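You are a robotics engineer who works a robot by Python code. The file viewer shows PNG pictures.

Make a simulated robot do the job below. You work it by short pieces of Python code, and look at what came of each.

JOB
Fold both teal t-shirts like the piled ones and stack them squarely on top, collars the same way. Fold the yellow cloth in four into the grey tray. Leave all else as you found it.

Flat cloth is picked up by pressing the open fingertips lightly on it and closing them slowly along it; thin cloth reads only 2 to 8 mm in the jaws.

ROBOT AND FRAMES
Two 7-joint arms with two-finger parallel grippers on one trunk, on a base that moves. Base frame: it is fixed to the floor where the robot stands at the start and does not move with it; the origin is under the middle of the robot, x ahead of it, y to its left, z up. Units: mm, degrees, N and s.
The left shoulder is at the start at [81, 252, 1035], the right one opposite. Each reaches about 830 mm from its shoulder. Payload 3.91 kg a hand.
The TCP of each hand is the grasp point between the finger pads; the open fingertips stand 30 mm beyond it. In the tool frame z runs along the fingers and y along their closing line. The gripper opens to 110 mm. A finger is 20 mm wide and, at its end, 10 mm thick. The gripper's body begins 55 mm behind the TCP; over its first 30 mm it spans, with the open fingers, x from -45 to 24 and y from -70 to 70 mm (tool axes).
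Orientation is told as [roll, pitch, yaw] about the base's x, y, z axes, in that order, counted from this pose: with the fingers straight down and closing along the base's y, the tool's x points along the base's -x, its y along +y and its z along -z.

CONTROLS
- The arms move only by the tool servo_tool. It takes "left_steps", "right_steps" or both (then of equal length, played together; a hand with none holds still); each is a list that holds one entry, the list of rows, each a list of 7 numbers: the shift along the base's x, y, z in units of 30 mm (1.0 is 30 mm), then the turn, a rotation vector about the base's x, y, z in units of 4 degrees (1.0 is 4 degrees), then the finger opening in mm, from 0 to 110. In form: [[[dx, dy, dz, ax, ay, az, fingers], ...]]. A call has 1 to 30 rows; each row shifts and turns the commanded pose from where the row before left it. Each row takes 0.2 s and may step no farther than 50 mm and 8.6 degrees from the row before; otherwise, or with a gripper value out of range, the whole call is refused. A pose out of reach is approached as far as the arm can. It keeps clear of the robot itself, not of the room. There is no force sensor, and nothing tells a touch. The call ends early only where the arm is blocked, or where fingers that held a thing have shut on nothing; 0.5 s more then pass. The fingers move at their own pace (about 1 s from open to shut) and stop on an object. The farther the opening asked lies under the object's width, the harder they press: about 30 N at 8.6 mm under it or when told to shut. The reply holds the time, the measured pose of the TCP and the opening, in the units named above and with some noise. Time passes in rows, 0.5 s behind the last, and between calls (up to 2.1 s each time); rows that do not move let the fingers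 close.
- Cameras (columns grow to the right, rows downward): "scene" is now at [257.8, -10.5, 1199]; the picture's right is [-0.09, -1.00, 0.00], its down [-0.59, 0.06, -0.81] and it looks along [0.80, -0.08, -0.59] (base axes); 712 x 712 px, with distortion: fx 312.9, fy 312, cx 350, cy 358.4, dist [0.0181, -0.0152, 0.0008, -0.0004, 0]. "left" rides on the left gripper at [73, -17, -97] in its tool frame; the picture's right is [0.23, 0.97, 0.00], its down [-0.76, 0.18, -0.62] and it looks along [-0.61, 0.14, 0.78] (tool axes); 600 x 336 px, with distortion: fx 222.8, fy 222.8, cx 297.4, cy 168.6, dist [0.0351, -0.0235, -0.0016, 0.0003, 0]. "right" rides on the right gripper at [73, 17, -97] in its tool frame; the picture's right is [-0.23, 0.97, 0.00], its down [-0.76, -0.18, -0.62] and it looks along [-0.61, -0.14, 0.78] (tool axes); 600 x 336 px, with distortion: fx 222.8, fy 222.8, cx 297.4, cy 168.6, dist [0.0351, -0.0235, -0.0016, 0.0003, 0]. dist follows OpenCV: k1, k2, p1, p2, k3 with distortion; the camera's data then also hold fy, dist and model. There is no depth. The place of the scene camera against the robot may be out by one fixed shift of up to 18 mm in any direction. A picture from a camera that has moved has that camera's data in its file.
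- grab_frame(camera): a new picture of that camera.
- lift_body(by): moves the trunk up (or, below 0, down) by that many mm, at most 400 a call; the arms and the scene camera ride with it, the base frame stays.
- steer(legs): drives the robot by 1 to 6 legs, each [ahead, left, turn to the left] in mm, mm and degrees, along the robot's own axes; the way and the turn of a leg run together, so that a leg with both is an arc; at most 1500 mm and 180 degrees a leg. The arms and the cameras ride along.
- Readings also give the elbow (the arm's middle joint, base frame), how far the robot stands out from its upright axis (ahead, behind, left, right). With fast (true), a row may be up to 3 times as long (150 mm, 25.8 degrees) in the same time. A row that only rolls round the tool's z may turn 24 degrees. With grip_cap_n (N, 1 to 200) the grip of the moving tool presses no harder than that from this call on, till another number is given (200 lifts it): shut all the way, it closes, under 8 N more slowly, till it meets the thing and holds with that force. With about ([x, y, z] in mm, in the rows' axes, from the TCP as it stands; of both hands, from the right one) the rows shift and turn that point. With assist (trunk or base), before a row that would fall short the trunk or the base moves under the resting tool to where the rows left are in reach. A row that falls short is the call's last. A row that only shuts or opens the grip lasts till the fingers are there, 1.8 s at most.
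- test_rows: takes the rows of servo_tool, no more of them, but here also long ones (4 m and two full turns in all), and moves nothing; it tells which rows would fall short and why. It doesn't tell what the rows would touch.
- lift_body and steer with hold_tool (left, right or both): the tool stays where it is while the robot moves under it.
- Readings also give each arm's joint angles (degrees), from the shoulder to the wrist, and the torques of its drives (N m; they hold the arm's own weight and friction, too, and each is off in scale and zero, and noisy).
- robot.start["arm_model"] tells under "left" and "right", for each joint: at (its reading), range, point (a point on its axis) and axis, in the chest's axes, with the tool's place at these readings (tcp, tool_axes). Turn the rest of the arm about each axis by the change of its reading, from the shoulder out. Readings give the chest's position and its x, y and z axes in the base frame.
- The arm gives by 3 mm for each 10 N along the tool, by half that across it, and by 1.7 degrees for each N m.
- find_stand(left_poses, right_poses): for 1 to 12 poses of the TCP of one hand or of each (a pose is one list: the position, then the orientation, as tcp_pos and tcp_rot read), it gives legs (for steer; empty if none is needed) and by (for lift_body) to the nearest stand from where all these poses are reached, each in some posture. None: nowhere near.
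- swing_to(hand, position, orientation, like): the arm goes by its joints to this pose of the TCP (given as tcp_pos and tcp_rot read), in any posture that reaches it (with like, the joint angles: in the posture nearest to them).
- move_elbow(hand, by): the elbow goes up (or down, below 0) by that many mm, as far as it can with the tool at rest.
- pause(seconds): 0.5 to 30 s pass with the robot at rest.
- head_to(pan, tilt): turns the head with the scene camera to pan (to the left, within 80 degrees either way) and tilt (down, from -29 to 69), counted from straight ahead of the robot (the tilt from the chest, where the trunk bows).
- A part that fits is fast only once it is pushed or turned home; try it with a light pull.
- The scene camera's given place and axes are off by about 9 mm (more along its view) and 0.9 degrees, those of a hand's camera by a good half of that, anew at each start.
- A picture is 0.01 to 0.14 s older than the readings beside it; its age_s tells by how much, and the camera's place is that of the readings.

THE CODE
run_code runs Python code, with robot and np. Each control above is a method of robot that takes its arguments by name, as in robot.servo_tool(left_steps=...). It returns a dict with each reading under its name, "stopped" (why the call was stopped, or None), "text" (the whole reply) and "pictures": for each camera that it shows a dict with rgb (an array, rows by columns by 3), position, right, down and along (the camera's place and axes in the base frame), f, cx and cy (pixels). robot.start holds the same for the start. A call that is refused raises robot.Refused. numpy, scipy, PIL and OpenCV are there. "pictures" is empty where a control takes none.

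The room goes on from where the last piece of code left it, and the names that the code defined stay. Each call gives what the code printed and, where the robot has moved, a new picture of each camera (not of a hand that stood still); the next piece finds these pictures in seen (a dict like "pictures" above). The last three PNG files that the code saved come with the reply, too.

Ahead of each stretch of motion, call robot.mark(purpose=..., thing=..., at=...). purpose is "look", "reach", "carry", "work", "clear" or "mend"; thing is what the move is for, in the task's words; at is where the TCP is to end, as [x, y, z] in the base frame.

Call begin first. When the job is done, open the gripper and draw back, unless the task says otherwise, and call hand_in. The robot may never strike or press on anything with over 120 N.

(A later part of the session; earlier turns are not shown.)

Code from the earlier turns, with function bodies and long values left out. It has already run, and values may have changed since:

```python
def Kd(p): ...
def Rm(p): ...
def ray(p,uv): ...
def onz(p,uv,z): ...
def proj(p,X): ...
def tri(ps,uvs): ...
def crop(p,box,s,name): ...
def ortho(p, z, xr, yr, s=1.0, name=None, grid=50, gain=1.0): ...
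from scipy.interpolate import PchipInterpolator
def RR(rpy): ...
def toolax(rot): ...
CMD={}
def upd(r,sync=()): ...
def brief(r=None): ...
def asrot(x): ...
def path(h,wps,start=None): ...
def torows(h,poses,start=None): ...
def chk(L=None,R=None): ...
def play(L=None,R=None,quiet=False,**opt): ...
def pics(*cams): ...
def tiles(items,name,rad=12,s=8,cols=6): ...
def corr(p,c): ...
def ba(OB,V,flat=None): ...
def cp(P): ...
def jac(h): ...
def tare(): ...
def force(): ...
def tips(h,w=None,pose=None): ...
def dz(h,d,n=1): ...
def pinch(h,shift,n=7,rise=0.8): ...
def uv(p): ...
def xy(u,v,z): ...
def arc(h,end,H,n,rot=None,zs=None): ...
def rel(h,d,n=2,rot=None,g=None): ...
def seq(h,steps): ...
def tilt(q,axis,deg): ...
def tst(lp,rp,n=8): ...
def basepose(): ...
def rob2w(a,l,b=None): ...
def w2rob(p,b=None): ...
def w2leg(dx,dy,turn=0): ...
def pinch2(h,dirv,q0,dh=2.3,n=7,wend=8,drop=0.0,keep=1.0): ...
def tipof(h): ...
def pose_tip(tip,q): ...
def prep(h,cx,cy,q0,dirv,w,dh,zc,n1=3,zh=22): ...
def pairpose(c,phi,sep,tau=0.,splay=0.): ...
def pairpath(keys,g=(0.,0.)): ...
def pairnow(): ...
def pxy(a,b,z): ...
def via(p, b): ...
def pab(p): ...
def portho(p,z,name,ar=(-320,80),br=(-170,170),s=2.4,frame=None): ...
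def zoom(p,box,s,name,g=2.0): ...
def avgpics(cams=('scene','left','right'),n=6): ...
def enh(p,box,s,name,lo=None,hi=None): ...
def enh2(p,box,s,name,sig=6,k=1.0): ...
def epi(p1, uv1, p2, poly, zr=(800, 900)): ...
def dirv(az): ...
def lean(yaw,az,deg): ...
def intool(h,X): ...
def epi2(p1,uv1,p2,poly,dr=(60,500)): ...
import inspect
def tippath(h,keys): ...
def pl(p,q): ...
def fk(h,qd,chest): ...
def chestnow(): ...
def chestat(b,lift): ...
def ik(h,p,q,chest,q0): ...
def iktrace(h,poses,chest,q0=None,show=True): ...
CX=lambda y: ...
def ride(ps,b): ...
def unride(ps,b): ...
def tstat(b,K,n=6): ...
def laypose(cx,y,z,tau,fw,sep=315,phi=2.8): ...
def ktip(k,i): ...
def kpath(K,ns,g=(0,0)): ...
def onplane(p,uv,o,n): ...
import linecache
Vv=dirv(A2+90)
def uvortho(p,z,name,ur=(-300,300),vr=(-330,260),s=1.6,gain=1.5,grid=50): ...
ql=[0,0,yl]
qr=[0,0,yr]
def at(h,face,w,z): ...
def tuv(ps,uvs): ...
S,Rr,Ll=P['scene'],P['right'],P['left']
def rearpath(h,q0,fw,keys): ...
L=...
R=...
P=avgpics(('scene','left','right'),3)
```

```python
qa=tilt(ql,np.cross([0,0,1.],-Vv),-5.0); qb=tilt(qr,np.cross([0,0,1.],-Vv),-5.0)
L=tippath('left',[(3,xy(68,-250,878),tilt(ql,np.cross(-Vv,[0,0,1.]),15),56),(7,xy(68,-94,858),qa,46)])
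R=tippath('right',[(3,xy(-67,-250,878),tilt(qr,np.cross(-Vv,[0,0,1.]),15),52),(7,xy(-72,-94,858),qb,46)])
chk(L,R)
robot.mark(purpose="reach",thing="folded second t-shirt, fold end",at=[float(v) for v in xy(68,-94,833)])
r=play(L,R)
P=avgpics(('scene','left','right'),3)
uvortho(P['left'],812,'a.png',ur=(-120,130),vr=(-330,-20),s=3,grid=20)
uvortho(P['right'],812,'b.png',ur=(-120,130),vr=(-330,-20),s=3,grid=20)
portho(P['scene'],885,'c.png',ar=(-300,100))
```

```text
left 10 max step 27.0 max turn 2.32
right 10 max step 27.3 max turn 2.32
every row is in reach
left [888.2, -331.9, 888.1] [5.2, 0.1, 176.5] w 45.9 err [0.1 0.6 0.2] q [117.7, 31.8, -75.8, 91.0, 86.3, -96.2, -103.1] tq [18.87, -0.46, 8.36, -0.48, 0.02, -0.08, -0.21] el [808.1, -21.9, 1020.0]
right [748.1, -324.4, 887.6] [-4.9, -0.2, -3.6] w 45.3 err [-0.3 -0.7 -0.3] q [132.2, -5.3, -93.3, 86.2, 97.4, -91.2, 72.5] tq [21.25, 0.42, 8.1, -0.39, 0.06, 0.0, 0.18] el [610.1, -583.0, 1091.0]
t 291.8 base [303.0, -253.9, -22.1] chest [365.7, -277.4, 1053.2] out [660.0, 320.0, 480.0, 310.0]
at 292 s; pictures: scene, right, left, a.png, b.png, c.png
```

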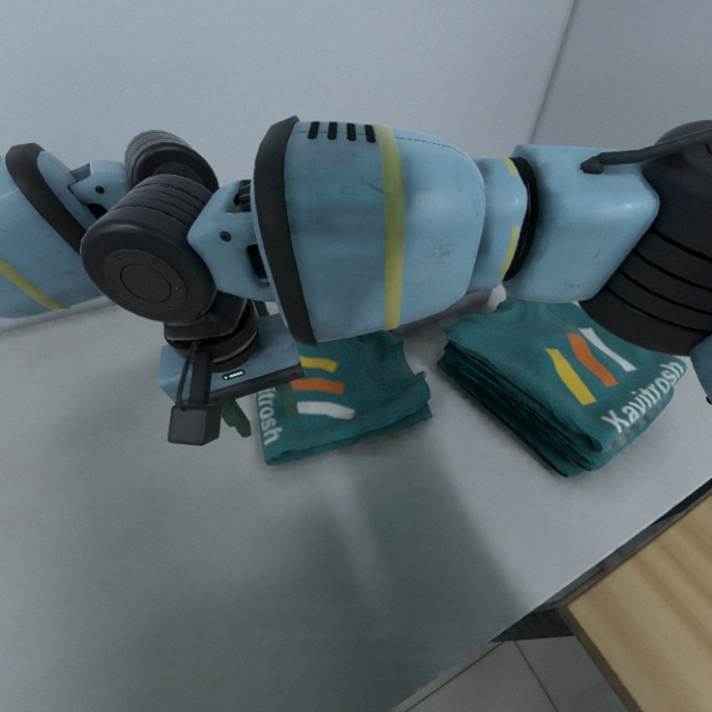

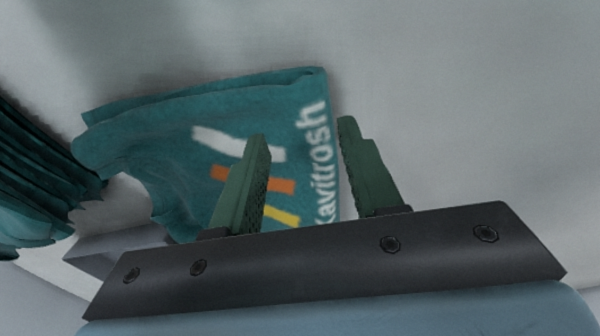

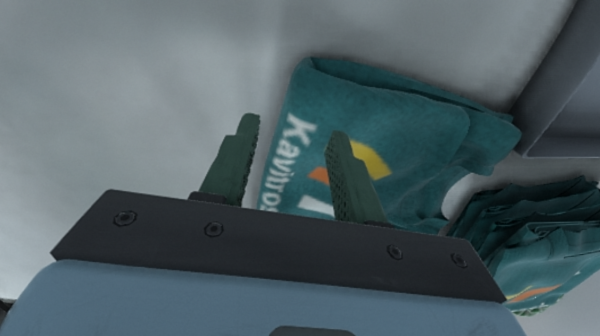

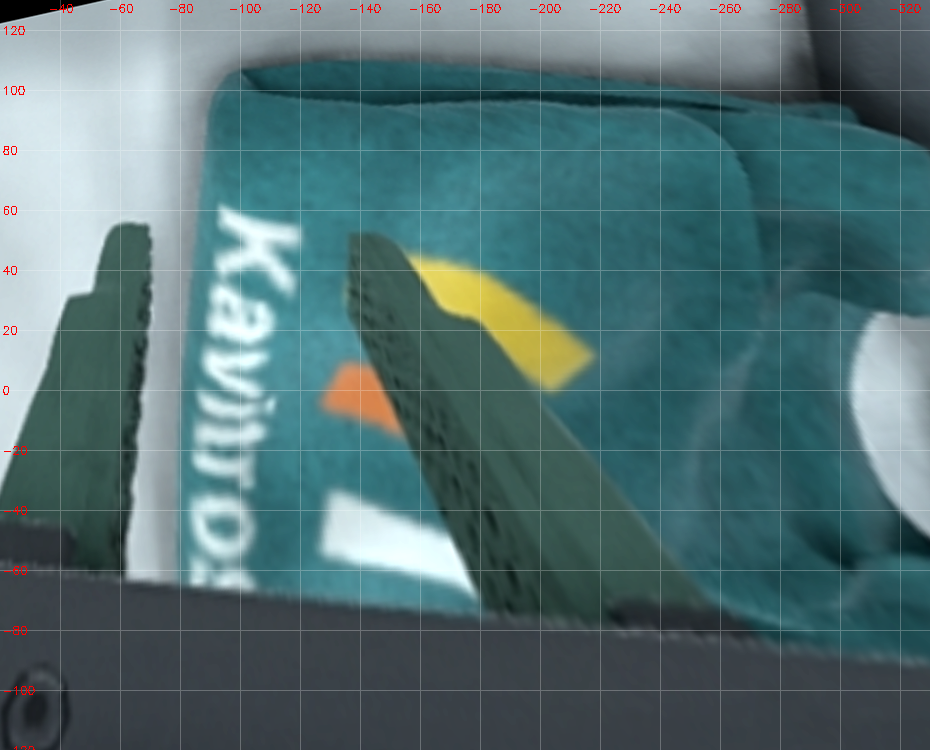

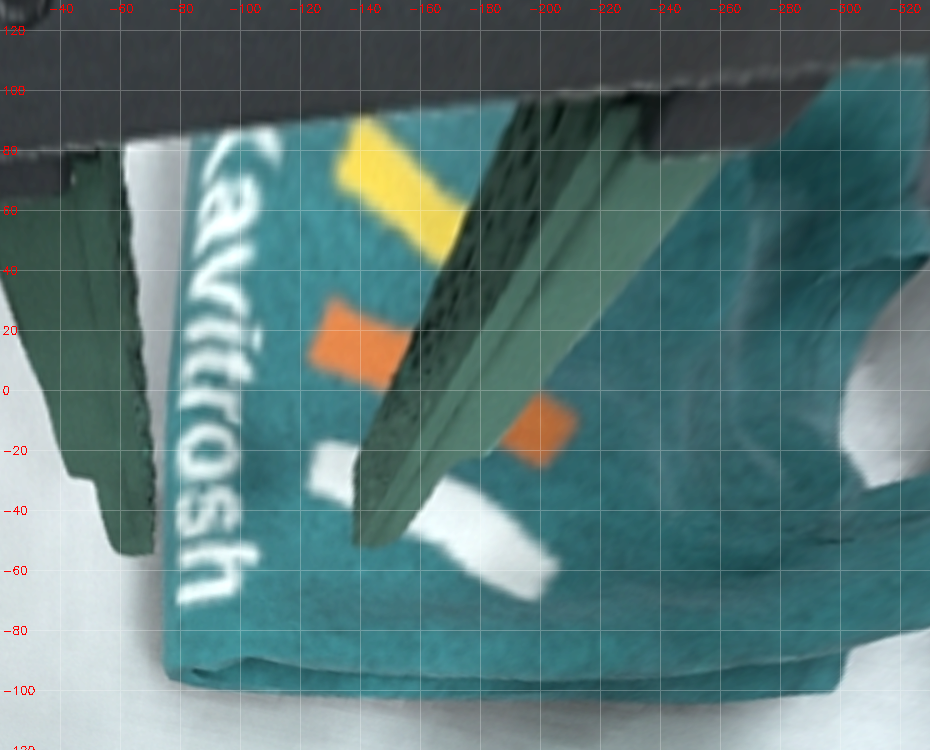

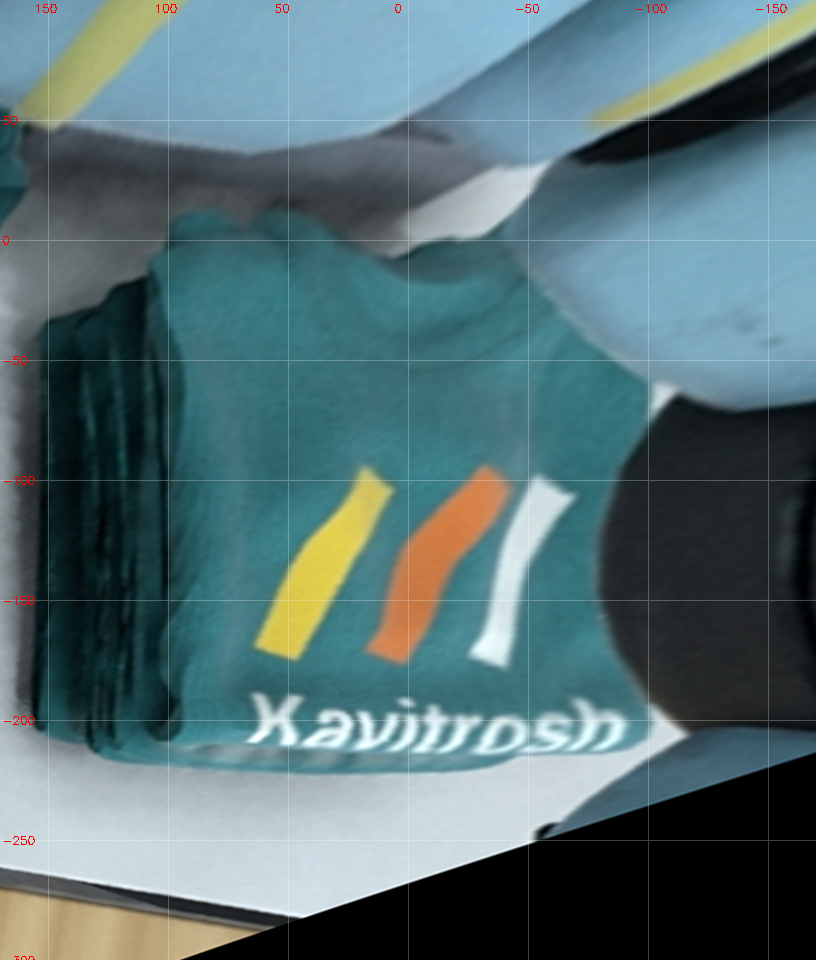

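```python
a=xy(69,-95,0); b=xy(-72,-91,0)
L=prep('left',a[0],a[1],ql,-Vv,43,4.3,833,n1=2,zh=30); R=prep('right',b[0],b[1],qr,-Vv,51,4.3,833,n1=2,zh=30)
chk(L,R)
r=play(L,R)
P=pics('left','right')
zoom(P['right'],(190,70,410,200),5,'a.png',1.5)
zoom(P['left'],(190,70,410,200),5,'b.png',1.5)
```

```text
left 5 max step 13.2 max turn 0.16
right 5 max step 13.2 max turn 0.48
every row is in reach
left [888.8, -333.2, 835.3] [4.9, 0.4, 176.5] w 42.9 err [-0.3  0.5  2.4] q [113.4, 31.8, -78.8, 90.7, 82.4, -91.1, -103.8] tq [15.3, 0.29, 6.23, 0.14, -0.03, 0.03, -0.22] el [806.0, -20.9, 997.0]
right [748.5, -321.1, 835.0] [-4.2, -0.2, -3.6] w 51.4 err [-0.1  0.1  2.1] q [126.8, -5.6, -96.8, 86.2, 92.6, -87.0, 73.0] tq [19.25, -1.36, 6.33, -0.07, 0.26, 0.06, 0.23] el [614.0, -581.9, 1059.1]
t 293.2 base [303.0, -253.8, -22.1] chest [365.1, -276.8, 1054.2] out [660.0, 320.0, 480.0, 310.0]
at 293 s; pictures: scene, right, left, a.png, b.png
```

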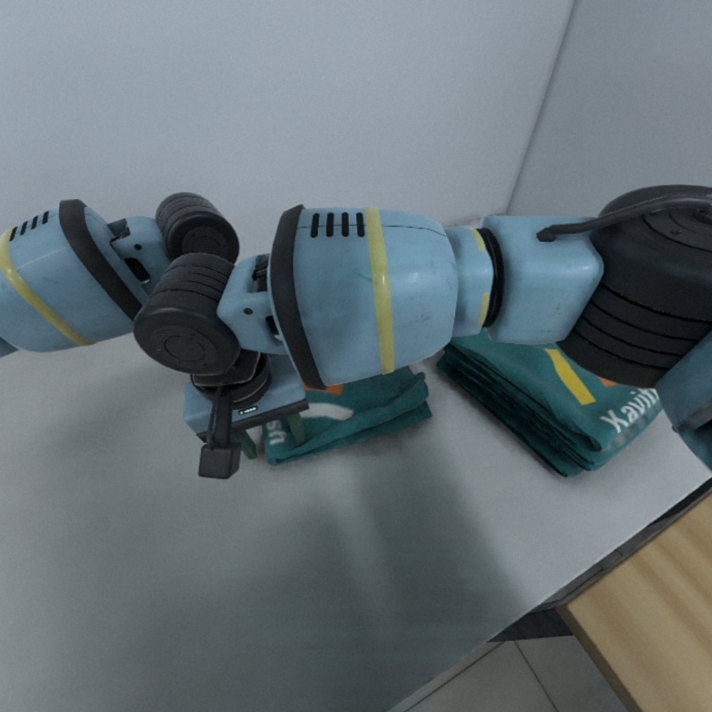

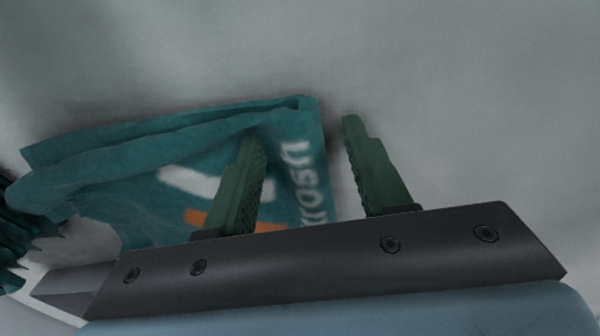

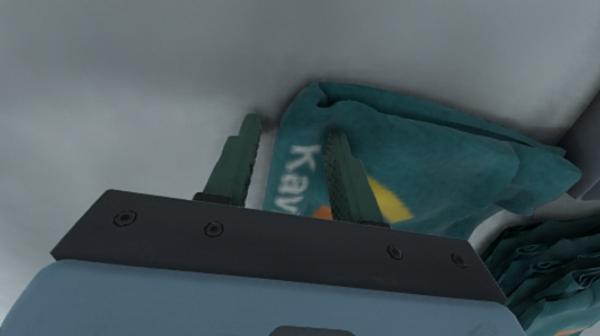

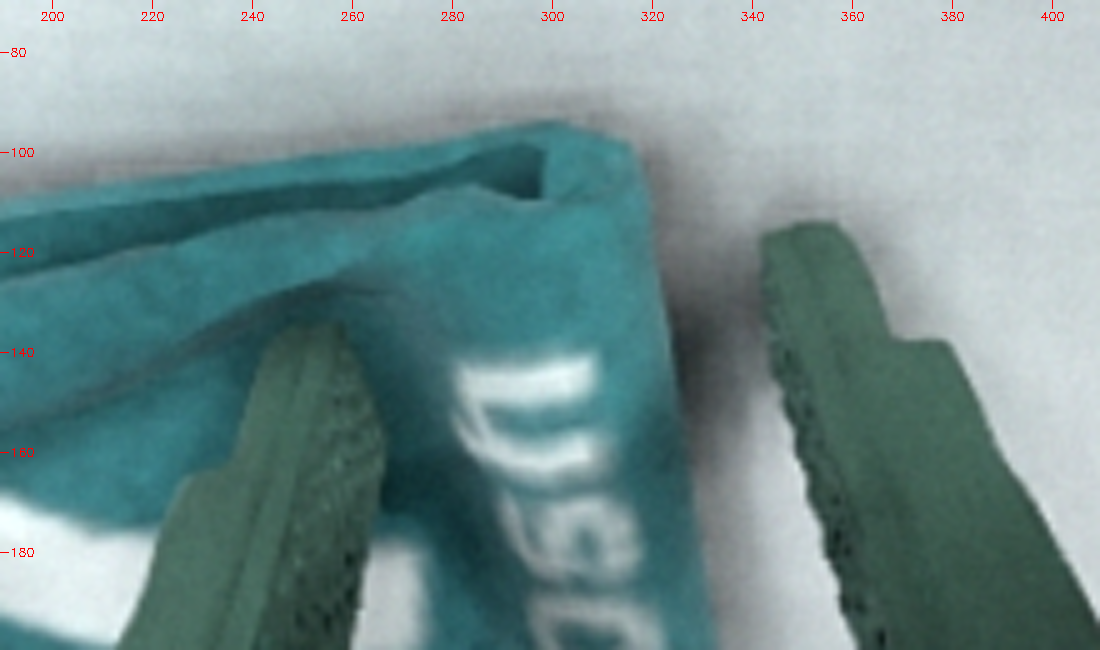

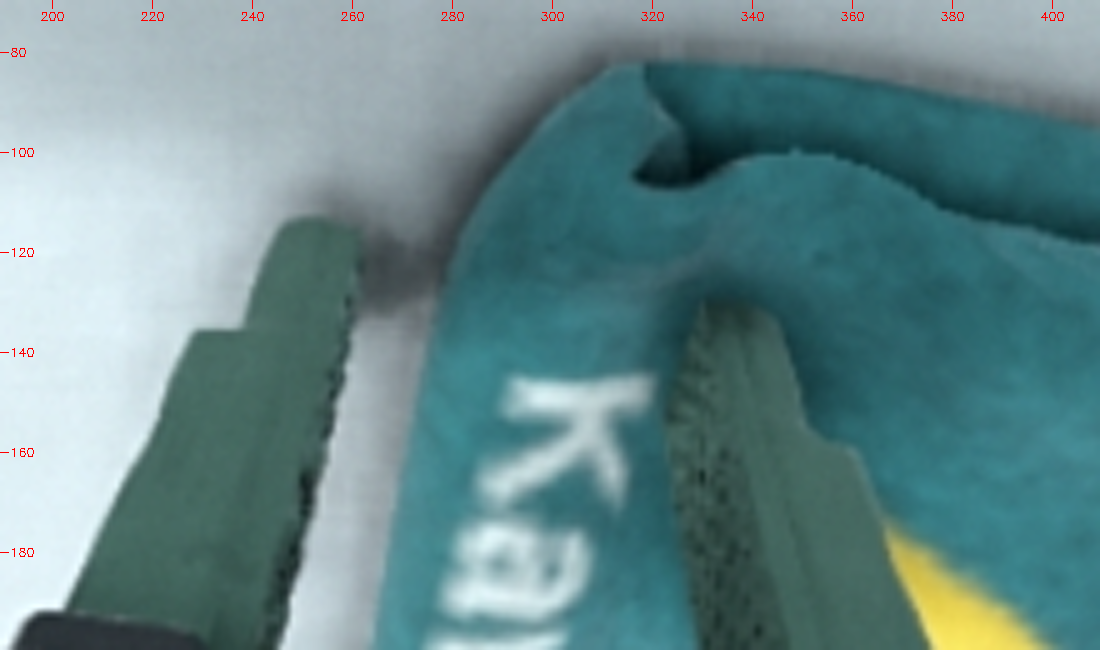

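```python
L=pinch2('left',-Vv,ql,dh=4.3,wend=15,drop=-1.0,n=6);R=pinch2('right',-Vv,qr,dh=4.3,wend=15,drop=-1.0,n=6)
robot.mark(purpose="work",thing="folded second t-shirt, pinch the fold end",at=[float(v) for v in L[-1][0]])
r=play(L,R)
P=avgpics(('left','right'),2)
enh(P['right'],(190,70,410,200),5,'a.png')
enh(P['left'],(190,70,410,200),5,'b.png')
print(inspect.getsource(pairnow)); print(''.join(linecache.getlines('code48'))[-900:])
```

```text
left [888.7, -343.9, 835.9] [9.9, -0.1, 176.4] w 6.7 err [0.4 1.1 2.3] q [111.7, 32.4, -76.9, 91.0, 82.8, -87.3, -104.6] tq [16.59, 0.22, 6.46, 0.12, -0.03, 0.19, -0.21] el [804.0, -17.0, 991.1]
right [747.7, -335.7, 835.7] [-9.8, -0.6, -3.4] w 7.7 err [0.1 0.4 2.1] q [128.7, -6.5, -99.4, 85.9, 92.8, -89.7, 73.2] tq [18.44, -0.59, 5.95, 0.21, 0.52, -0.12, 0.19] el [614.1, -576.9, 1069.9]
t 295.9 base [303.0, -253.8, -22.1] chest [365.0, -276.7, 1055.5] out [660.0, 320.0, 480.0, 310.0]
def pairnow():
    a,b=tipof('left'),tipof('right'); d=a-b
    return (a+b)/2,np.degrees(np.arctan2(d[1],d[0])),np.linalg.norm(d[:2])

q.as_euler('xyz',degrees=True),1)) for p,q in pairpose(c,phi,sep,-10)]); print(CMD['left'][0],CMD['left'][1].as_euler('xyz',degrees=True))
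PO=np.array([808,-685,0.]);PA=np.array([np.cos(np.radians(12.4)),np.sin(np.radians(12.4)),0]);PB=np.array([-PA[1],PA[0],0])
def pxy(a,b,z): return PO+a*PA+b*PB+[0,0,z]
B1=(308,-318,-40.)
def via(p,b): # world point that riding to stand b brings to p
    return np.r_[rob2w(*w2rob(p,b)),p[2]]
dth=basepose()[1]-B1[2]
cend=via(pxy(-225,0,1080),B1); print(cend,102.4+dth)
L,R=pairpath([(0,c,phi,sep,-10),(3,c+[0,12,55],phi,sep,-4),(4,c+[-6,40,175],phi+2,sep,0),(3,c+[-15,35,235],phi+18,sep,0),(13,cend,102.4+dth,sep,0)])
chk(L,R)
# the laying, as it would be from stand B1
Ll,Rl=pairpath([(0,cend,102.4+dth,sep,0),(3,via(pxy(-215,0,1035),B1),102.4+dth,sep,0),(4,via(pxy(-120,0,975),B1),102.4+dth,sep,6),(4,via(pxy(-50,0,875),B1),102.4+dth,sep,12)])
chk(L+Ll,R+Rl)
at 296 s; pictures: scene, right, left, a.png, b.png
```

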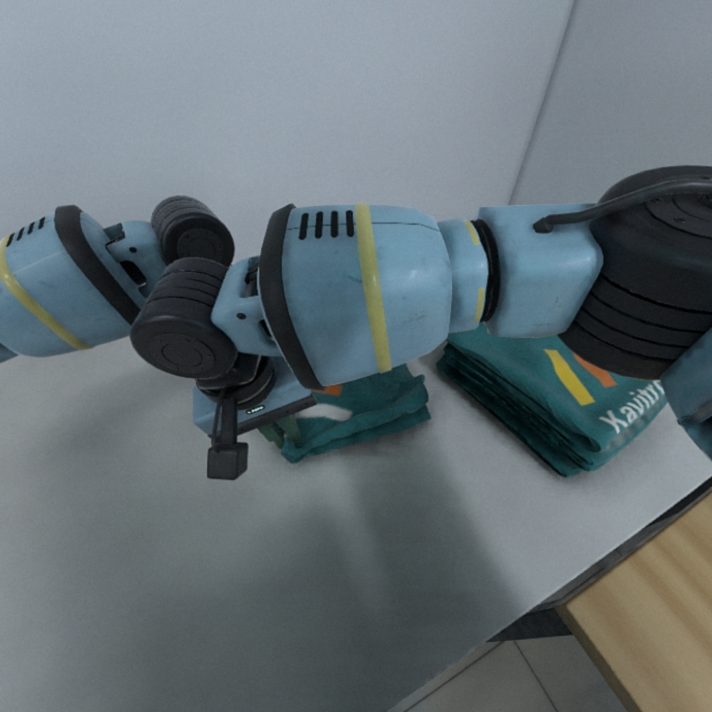

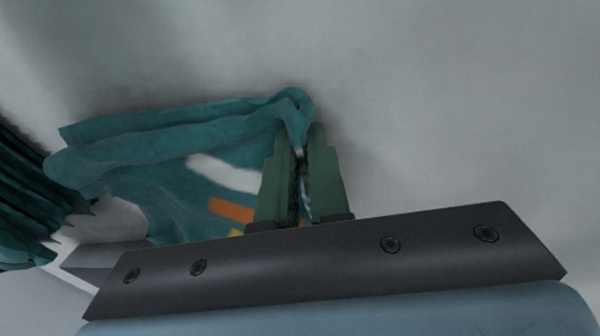

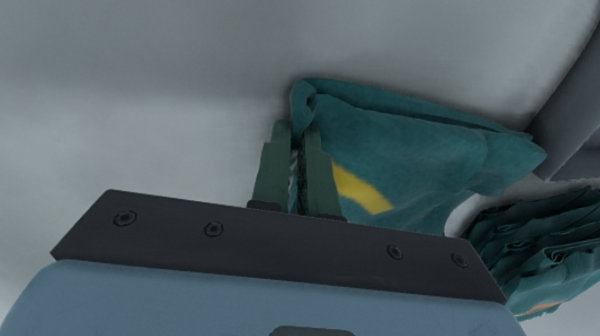

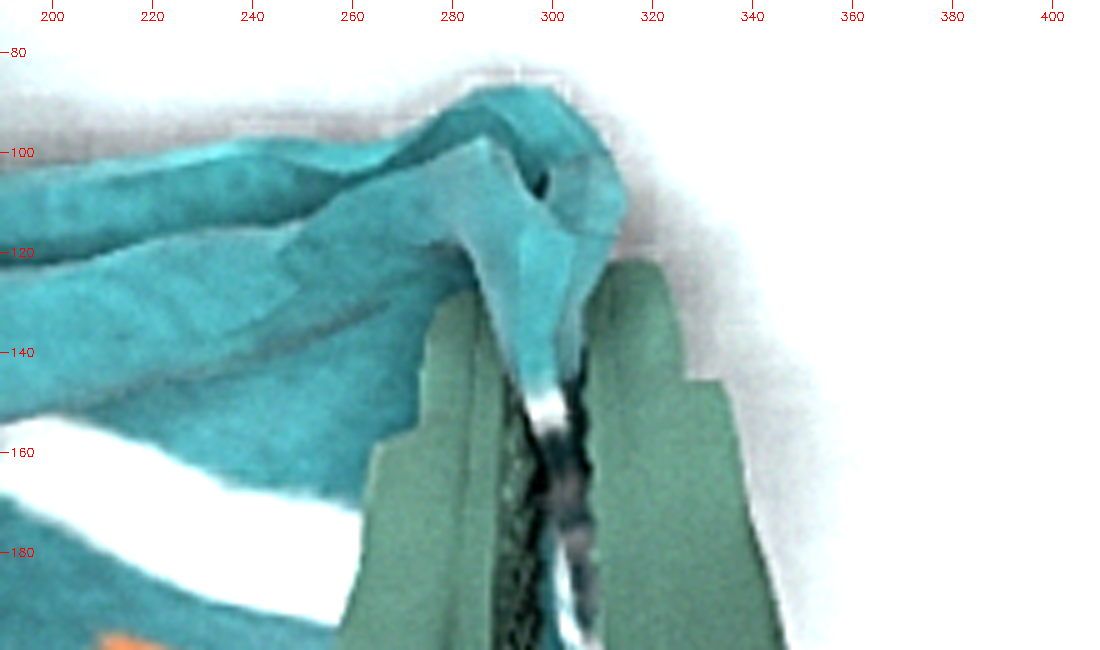

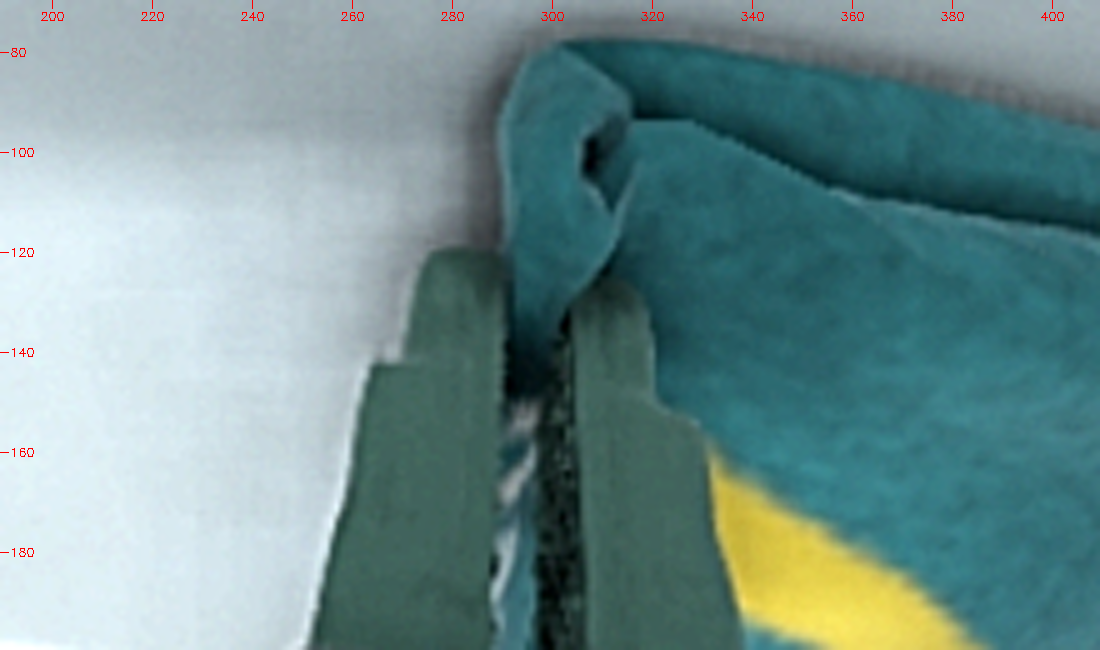

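```python
c,phi,sep=pairnow(); print(c,phi,sep)
print([(np.round(p,1),np.round(q.as_euler('xyz',degrees=True),1)) for p,q in pairpose(c,phi,sep,10)],CMD['left'][0],CMD['left'][1].as_euler('xyz',degrees=True))
B1=(308,-318,-40.); dth=basepose()[1]-B1[2]; PH=102.4
cend=via(pxy(-60,0,1135),B1); print(cend,PH+dth)
L,R=pairpath([(0,c,phi,sep,10),(3,c-14*Vv+[0,0,55],phi,sep,8),(4,c-50*Vv+[0,0,180],phi+2,sep,6),(3,c-60*Vv+[0,0,270],phi+18,sep,8),(15,cend,PH+dth,sep,20)])
chk(L,R)
Ll,Rl=pairpath([(0,cend,PH+dth,sep,20),(3,via(pxy(5,0,1120),B1),PH+dth,sep,22),(4,via(pxy(-50,0,1035),B1),PH+dth,sep,20),(4,via(pxy(-188,0,900),B1),PH+dth,sep,20)])
chk(L+Ll,R+Rl)
```

```text
[ 817.65879328 -345.69072762  804.        ] -3.6000000000000116 140.99999999999991
[(array([ 888.3, -344.9,  833.5]), array([ 10. ,   0. , 176.4])), (array([ 747.6, -336.1,  833.5]), array([-10. ,   0. ,  -3.6]))] [ 888.34367671 -344.96764133  833.55290849] [  9.90412368   0.         176.4       ]
[ 831.08128097 -476.61189164 1135.        ] 120.30000000000001
left 25 max step 35.4 max turn 8.44
right 25 max step 36.0 max turn 8.44
every row is in reach
left 36 max step 57.9 max turn 8.44
right 36 max step 57.9 max turn 8.44
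every row is in reach
at 296 s; pictures: scene
```

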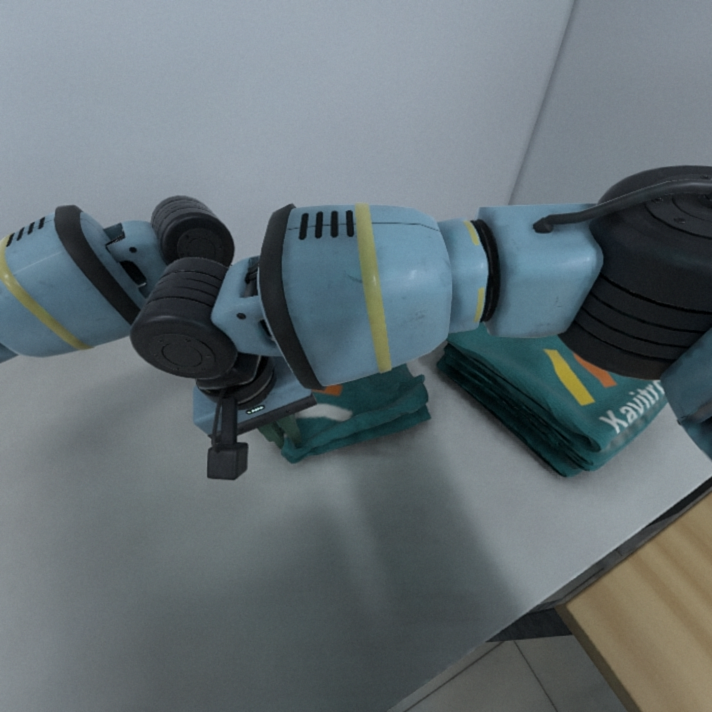

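```python
cend=via(pxy(-5,0,1130),B1)
L,R=pairpath([(0,c,phi,sep,10),(3,c-12*Vv+[0,0,50],phi,sep,8),(5,c-50*Vv+[0,0,180],phi+2,sep,6),(3,c-60*Vv+[10,0,265],phi+18,sep,8),(16,cend,PH+dth,sep,20)])
chk(L,R)
robot.mark(purpose="carry",thing="folded second t-shirt onto the pile",at=[float(v) for v in pxy(-188,70,930)])
r=play(L[:11],R[:11]); Lr,Rr_=L[11:],R[11:]
P=avgpics(('scene','left','right'),2)
enh(P['right'],(150,0,450,200),3,'a.png')
enh(P['left'],(150,0,450,200),3,'b.png')
```

```text
left 27 max step 33.6 max turn 7.68
right 27 max step 34.8 max turn 7.68
every row is in reach
left [891.4, -384.2, 1098.4] [8.1, 0.0, -165.9] w 5.4 err [ 0.3 -0.2 -0.3] q [143.6, 17.5, -77.0, 66.3, 100.9, -106.5, -90.5] tq [19.1, 0.13, 6.86, -2.46, -0.21, 0.02, -0.27] el [785.8, -98.1, 1154.0]
right [755.1, -419.9, 1098.4] [-7.7, 0.1, 14.3] w 7.5 err [ 0.5 -0.8 -0.3] q [151.9, 4.3, -82.8, 76.8, 110.0, -109.5, 39.6] tq [21.47, 1.19, 6.79, -2.01, 0.18, -0.24, 0.18] el [561.0, -622.8, 1198.0]
t 298.7 base [303.0, -253.8, -22.1] chest [366.9, -277.4, 1047.5] out [650.0, 320.0, 400.0, 320.0]
at 301 s; pictures: scene, right, left, a.png, b.png
```

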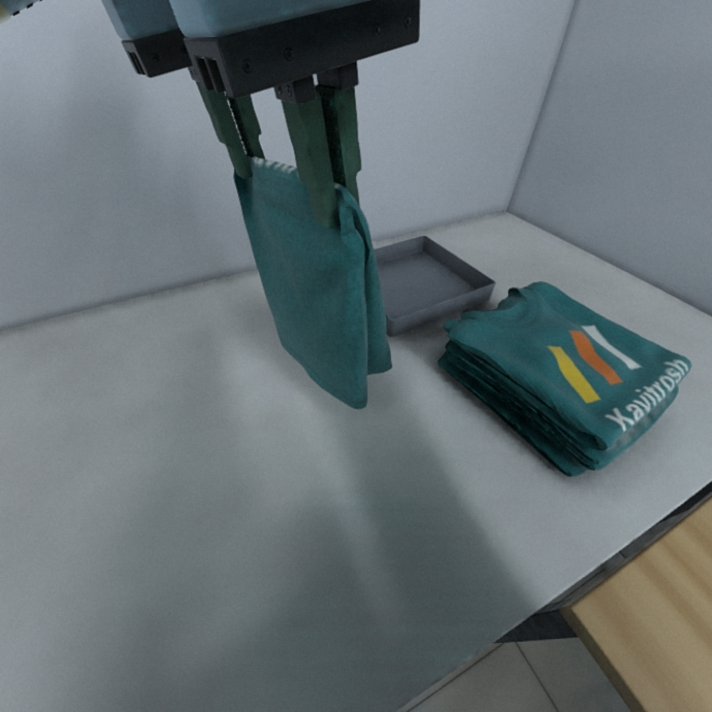

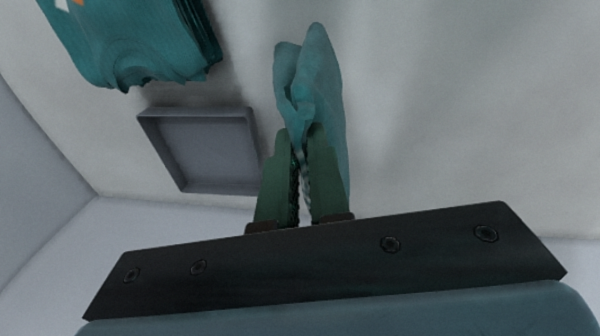

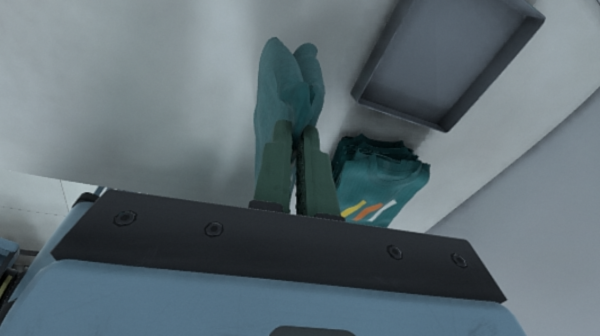

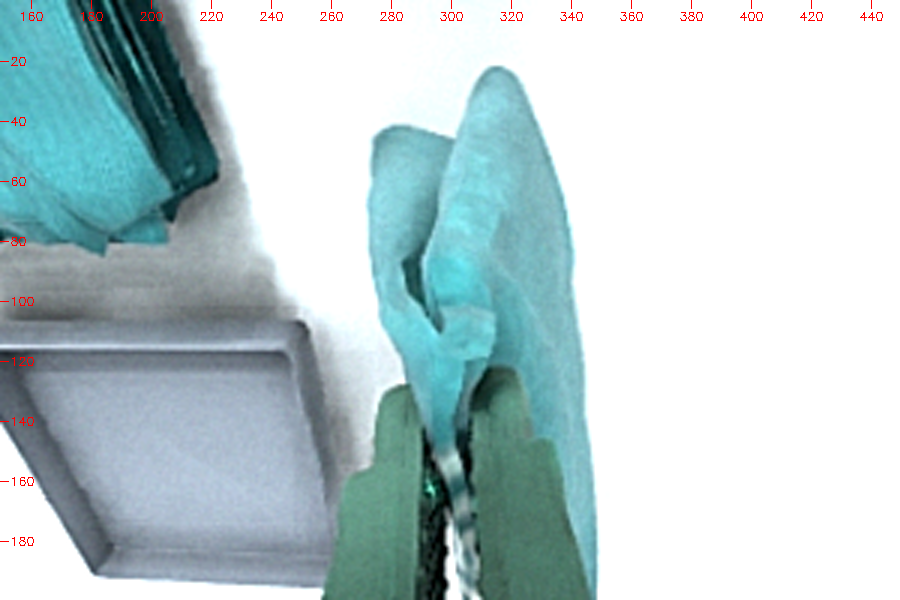

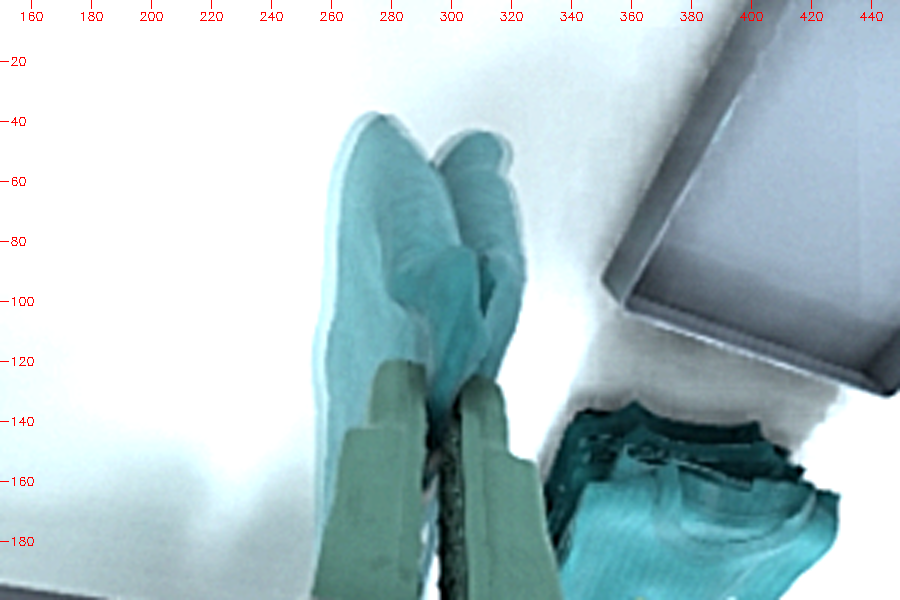

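```python
PT2=P
r=play(Lr,Rr_)
o,hd=basepose()
r=robot.steer(legs=[w2leg(B1[0]-o[0],B1[1]-o[1],B1[2]-hd)]); upd(r,('left','right')); brief(r)
c,phi,sep=pairnow(); print(c,phi,sep,pab(c))
P=avgpics(('scene','left','right'),3); P3=P
enh(P['scene'],(200,40,520,480),2.4,'a.png')
portho(P['left'],885,'b.png',ar=(-300,100));portho(P['right'],885,'c.png',ar=(-300,100))
```

```text
left [834.7, -393.1, 1157.8] [20.0, -0.2, -59.8] w 5.3 err [ 0.6  0.1 -0.4] q [159.3, 7.6, -89.9, 66.9, 101.7, -115.1, 19.3] tq [17.12, 2.88, 5.9, -3.91, -0.24, -0.52, -0.23] el [734.1, -139.0, 1229.9]
right [905.2, -515.1, 1157.8] [-19.8, -0.1, 120.4] w 7.2 err [-0.1 -0.2 -0.4] q [149.6, -5.6, -72.5, 24.3, 94.5, -100.5, -107.0] tq [25.13, 2.45, 2.78, 0.92, -0.28, 0.58, 0.17] el [581.0, -571.0, 1187.0]
t 304.9 base [303.0, -253.8, -22.1] chest [366.9, -277.3, 1047.0] out [700.0, 320.0, 330.0, 310.0]
left [772.1, -611.8, 1157.8] [20.0, -0.2, -77.7] w 5.3 err [0. 0. 0.] q [159.2, 7.7, -89.9, 67.0, 101.7, -115.0, 19.3] tq [17.16, 2.42, 5.45, -4.67, -0.21, -0.66, -0.29] el [755.0, -338.1, 1229.8]
right [801.5, -749.1, 1157.6] [-19.8, 0.0, 102.6] w 7.2 err [0. 0. 0.] q [149.5, -5.4, -72.5, 24.8, 94.4, -100.5, -106.7] tq [25.75, 2.26, 3.05, 0.83, -0.17, 0.49, 0.21] el [476.0, -704.1, 1187.1]
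t 307.0 base [314.6, -316.6, -40.0] chest [362.0, -358.1, 1047.2] out [700.0, 320.0, 330.0, 310.0]
[ 796.78172077 -678.29676162 1129.49148503] 102.04569645677648 140.26121950971608 [  -3.5    2.  1129.5]
at 309 s; pictures: scene, right, left, a.png, b.png, c.png
```

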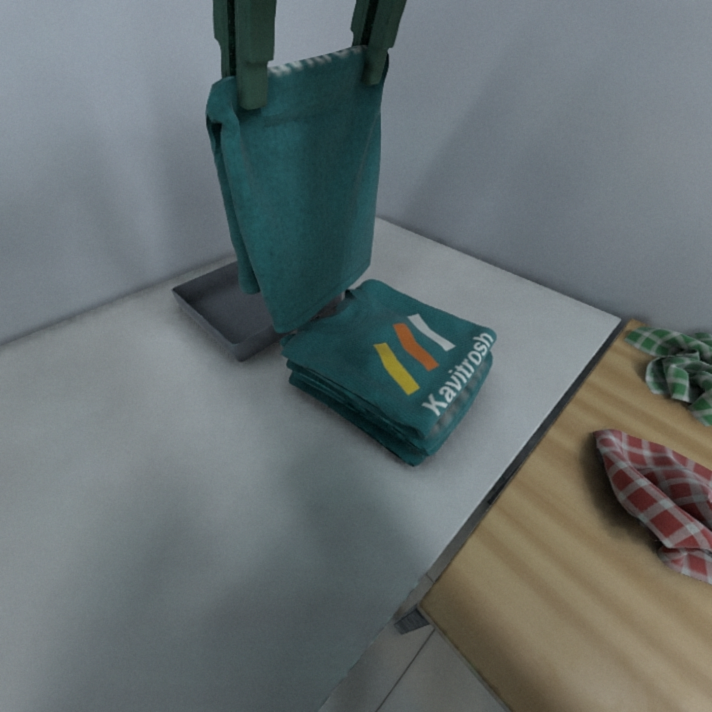

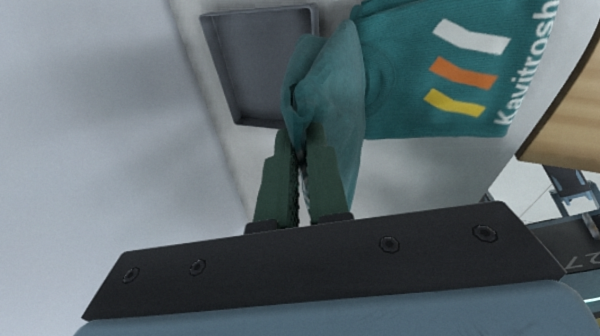

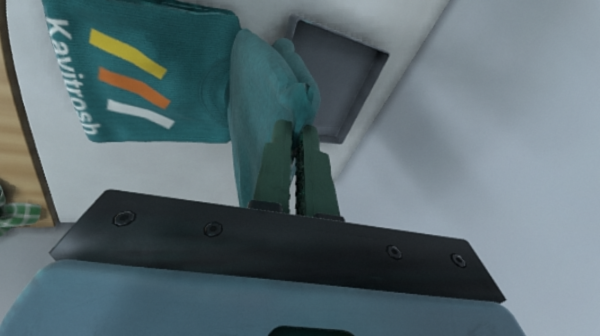

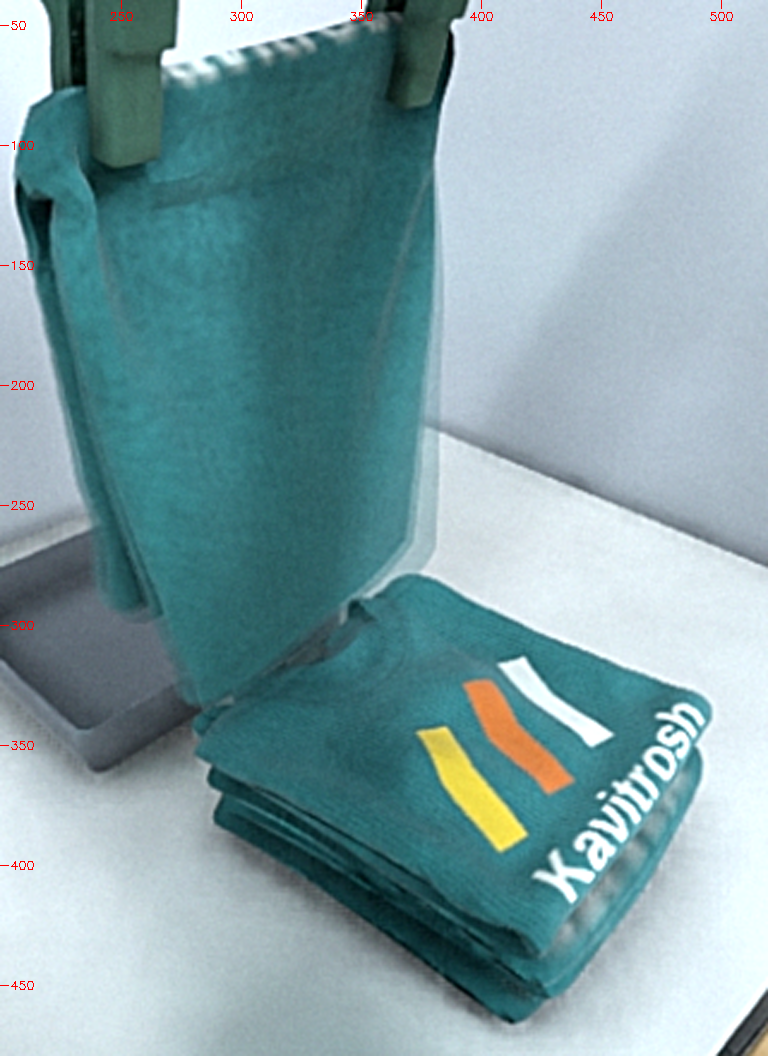

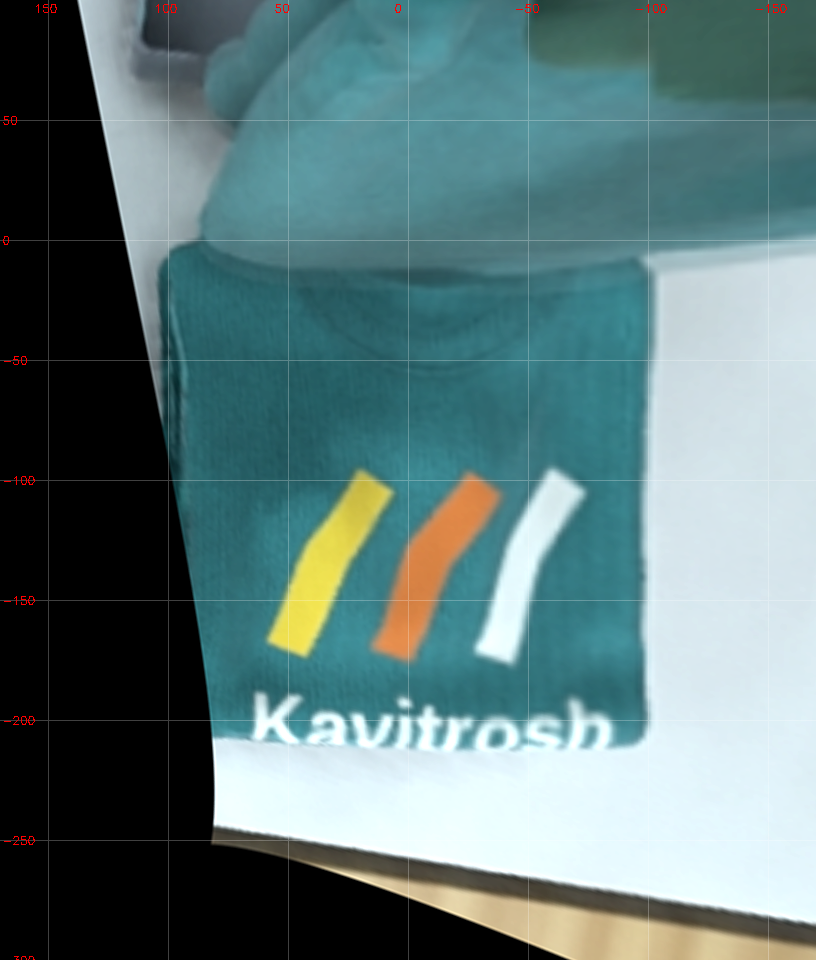

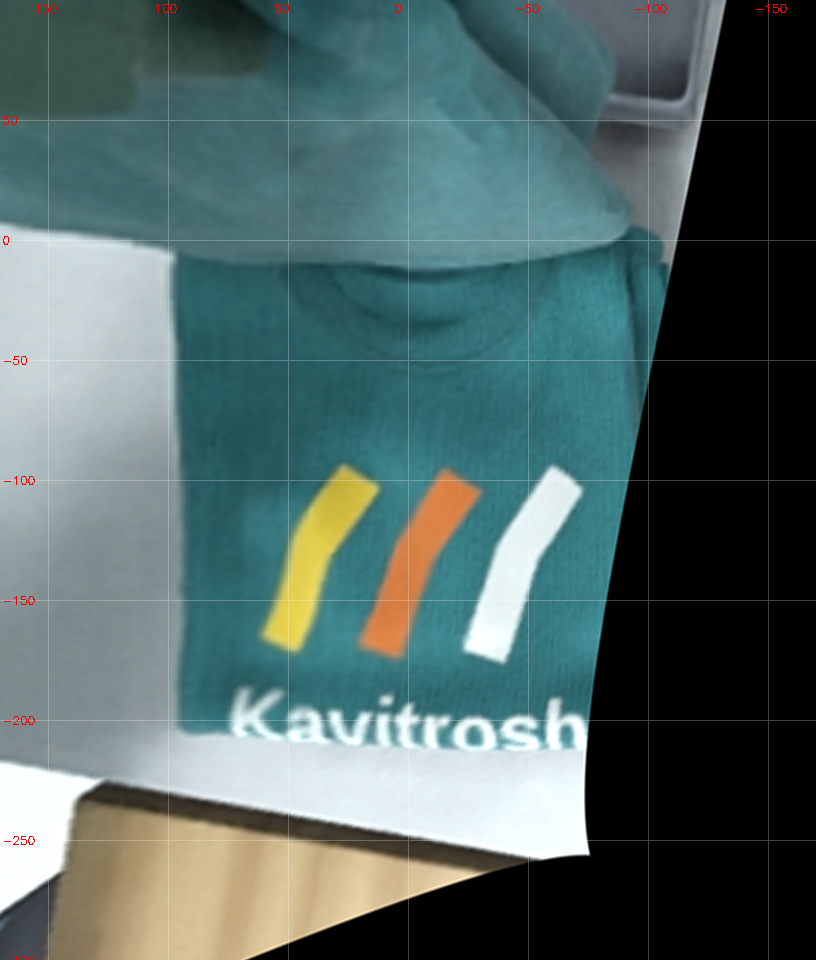

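```python
keys=[(0,c,phi,sep,20),(2,pxy(-6,4,1100),102.4,sep,20),(2,pxy(-24,4,1077),102.6,sep,22),(2,pxy(-64,3,1050),103,sep,24),(2,pxy(-106,1,1019),103.4,sep,27),(2,pxy(-140,0,984),103.8,sep,30),(2,pxy(-167,-2,948),104.2,sep,33),(3,pxy(-186,-3,915),104.5,sep,35)]
L,R=pairpath(keys); chk(L,R)
r=play(L[:10],R[:10]); Lr,Rr_=L[10:],R[10:]
P=avgpics(('scene','left','right'),2)
enh(P['scene'],(240,160,520,480),3,'a.png')
portho(P['left'],895,'b.png',ar=(-300,100));portho(P['right'],895,'c.png',ar=(-300,100))
```

```text
left 15 max step 27.0 max turn 1.64
right 15 max step 26.7 max turn 1.64
left hand would fall short: row 12, 13, 14, 15 (row 12: the arm would meet the robot's body; short by 16.0 mm and 1.0 degrees; the last pose is in reach with the trunk moved by 200.0 mm; with assist the robot looks for a place from which the rows are in reach)
left [632.0, -645.6, 1010.0] [29.8, -0.4, -76.4] w 5.3 err [-0.6 -0.6  0. ] q [151.8, -6.5, -94.7, 85.7, 100.0, -108.3, 51.1] tq [15.01, 4.35, 6.99, -3.43, -0.16, -0.83, -0.36] el [715.8, -413.0, 1187.9]
right [665.6, -781.9, 1010.3] [-29.9, 0.1, 103.7] w 7.2 err [-0.5 -0.7  0.3] q [125.6, 39.7, -68.3, 100.5, 91.4, -82.6, -82.0] tq [22.71, -0.38, 8.37, -0.58, -0.27, 0.48, 0.17] el [299.9, -883.8, 1056.0]
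t 312.2 base [314.6, -316.7, -40.0] chest [362.2, -358.0, 1047.6] out [610.0, 320.0, 310.0, 520.0]
at 312 s; pictures: scene, right, left, a.png, b.png, c.png
```

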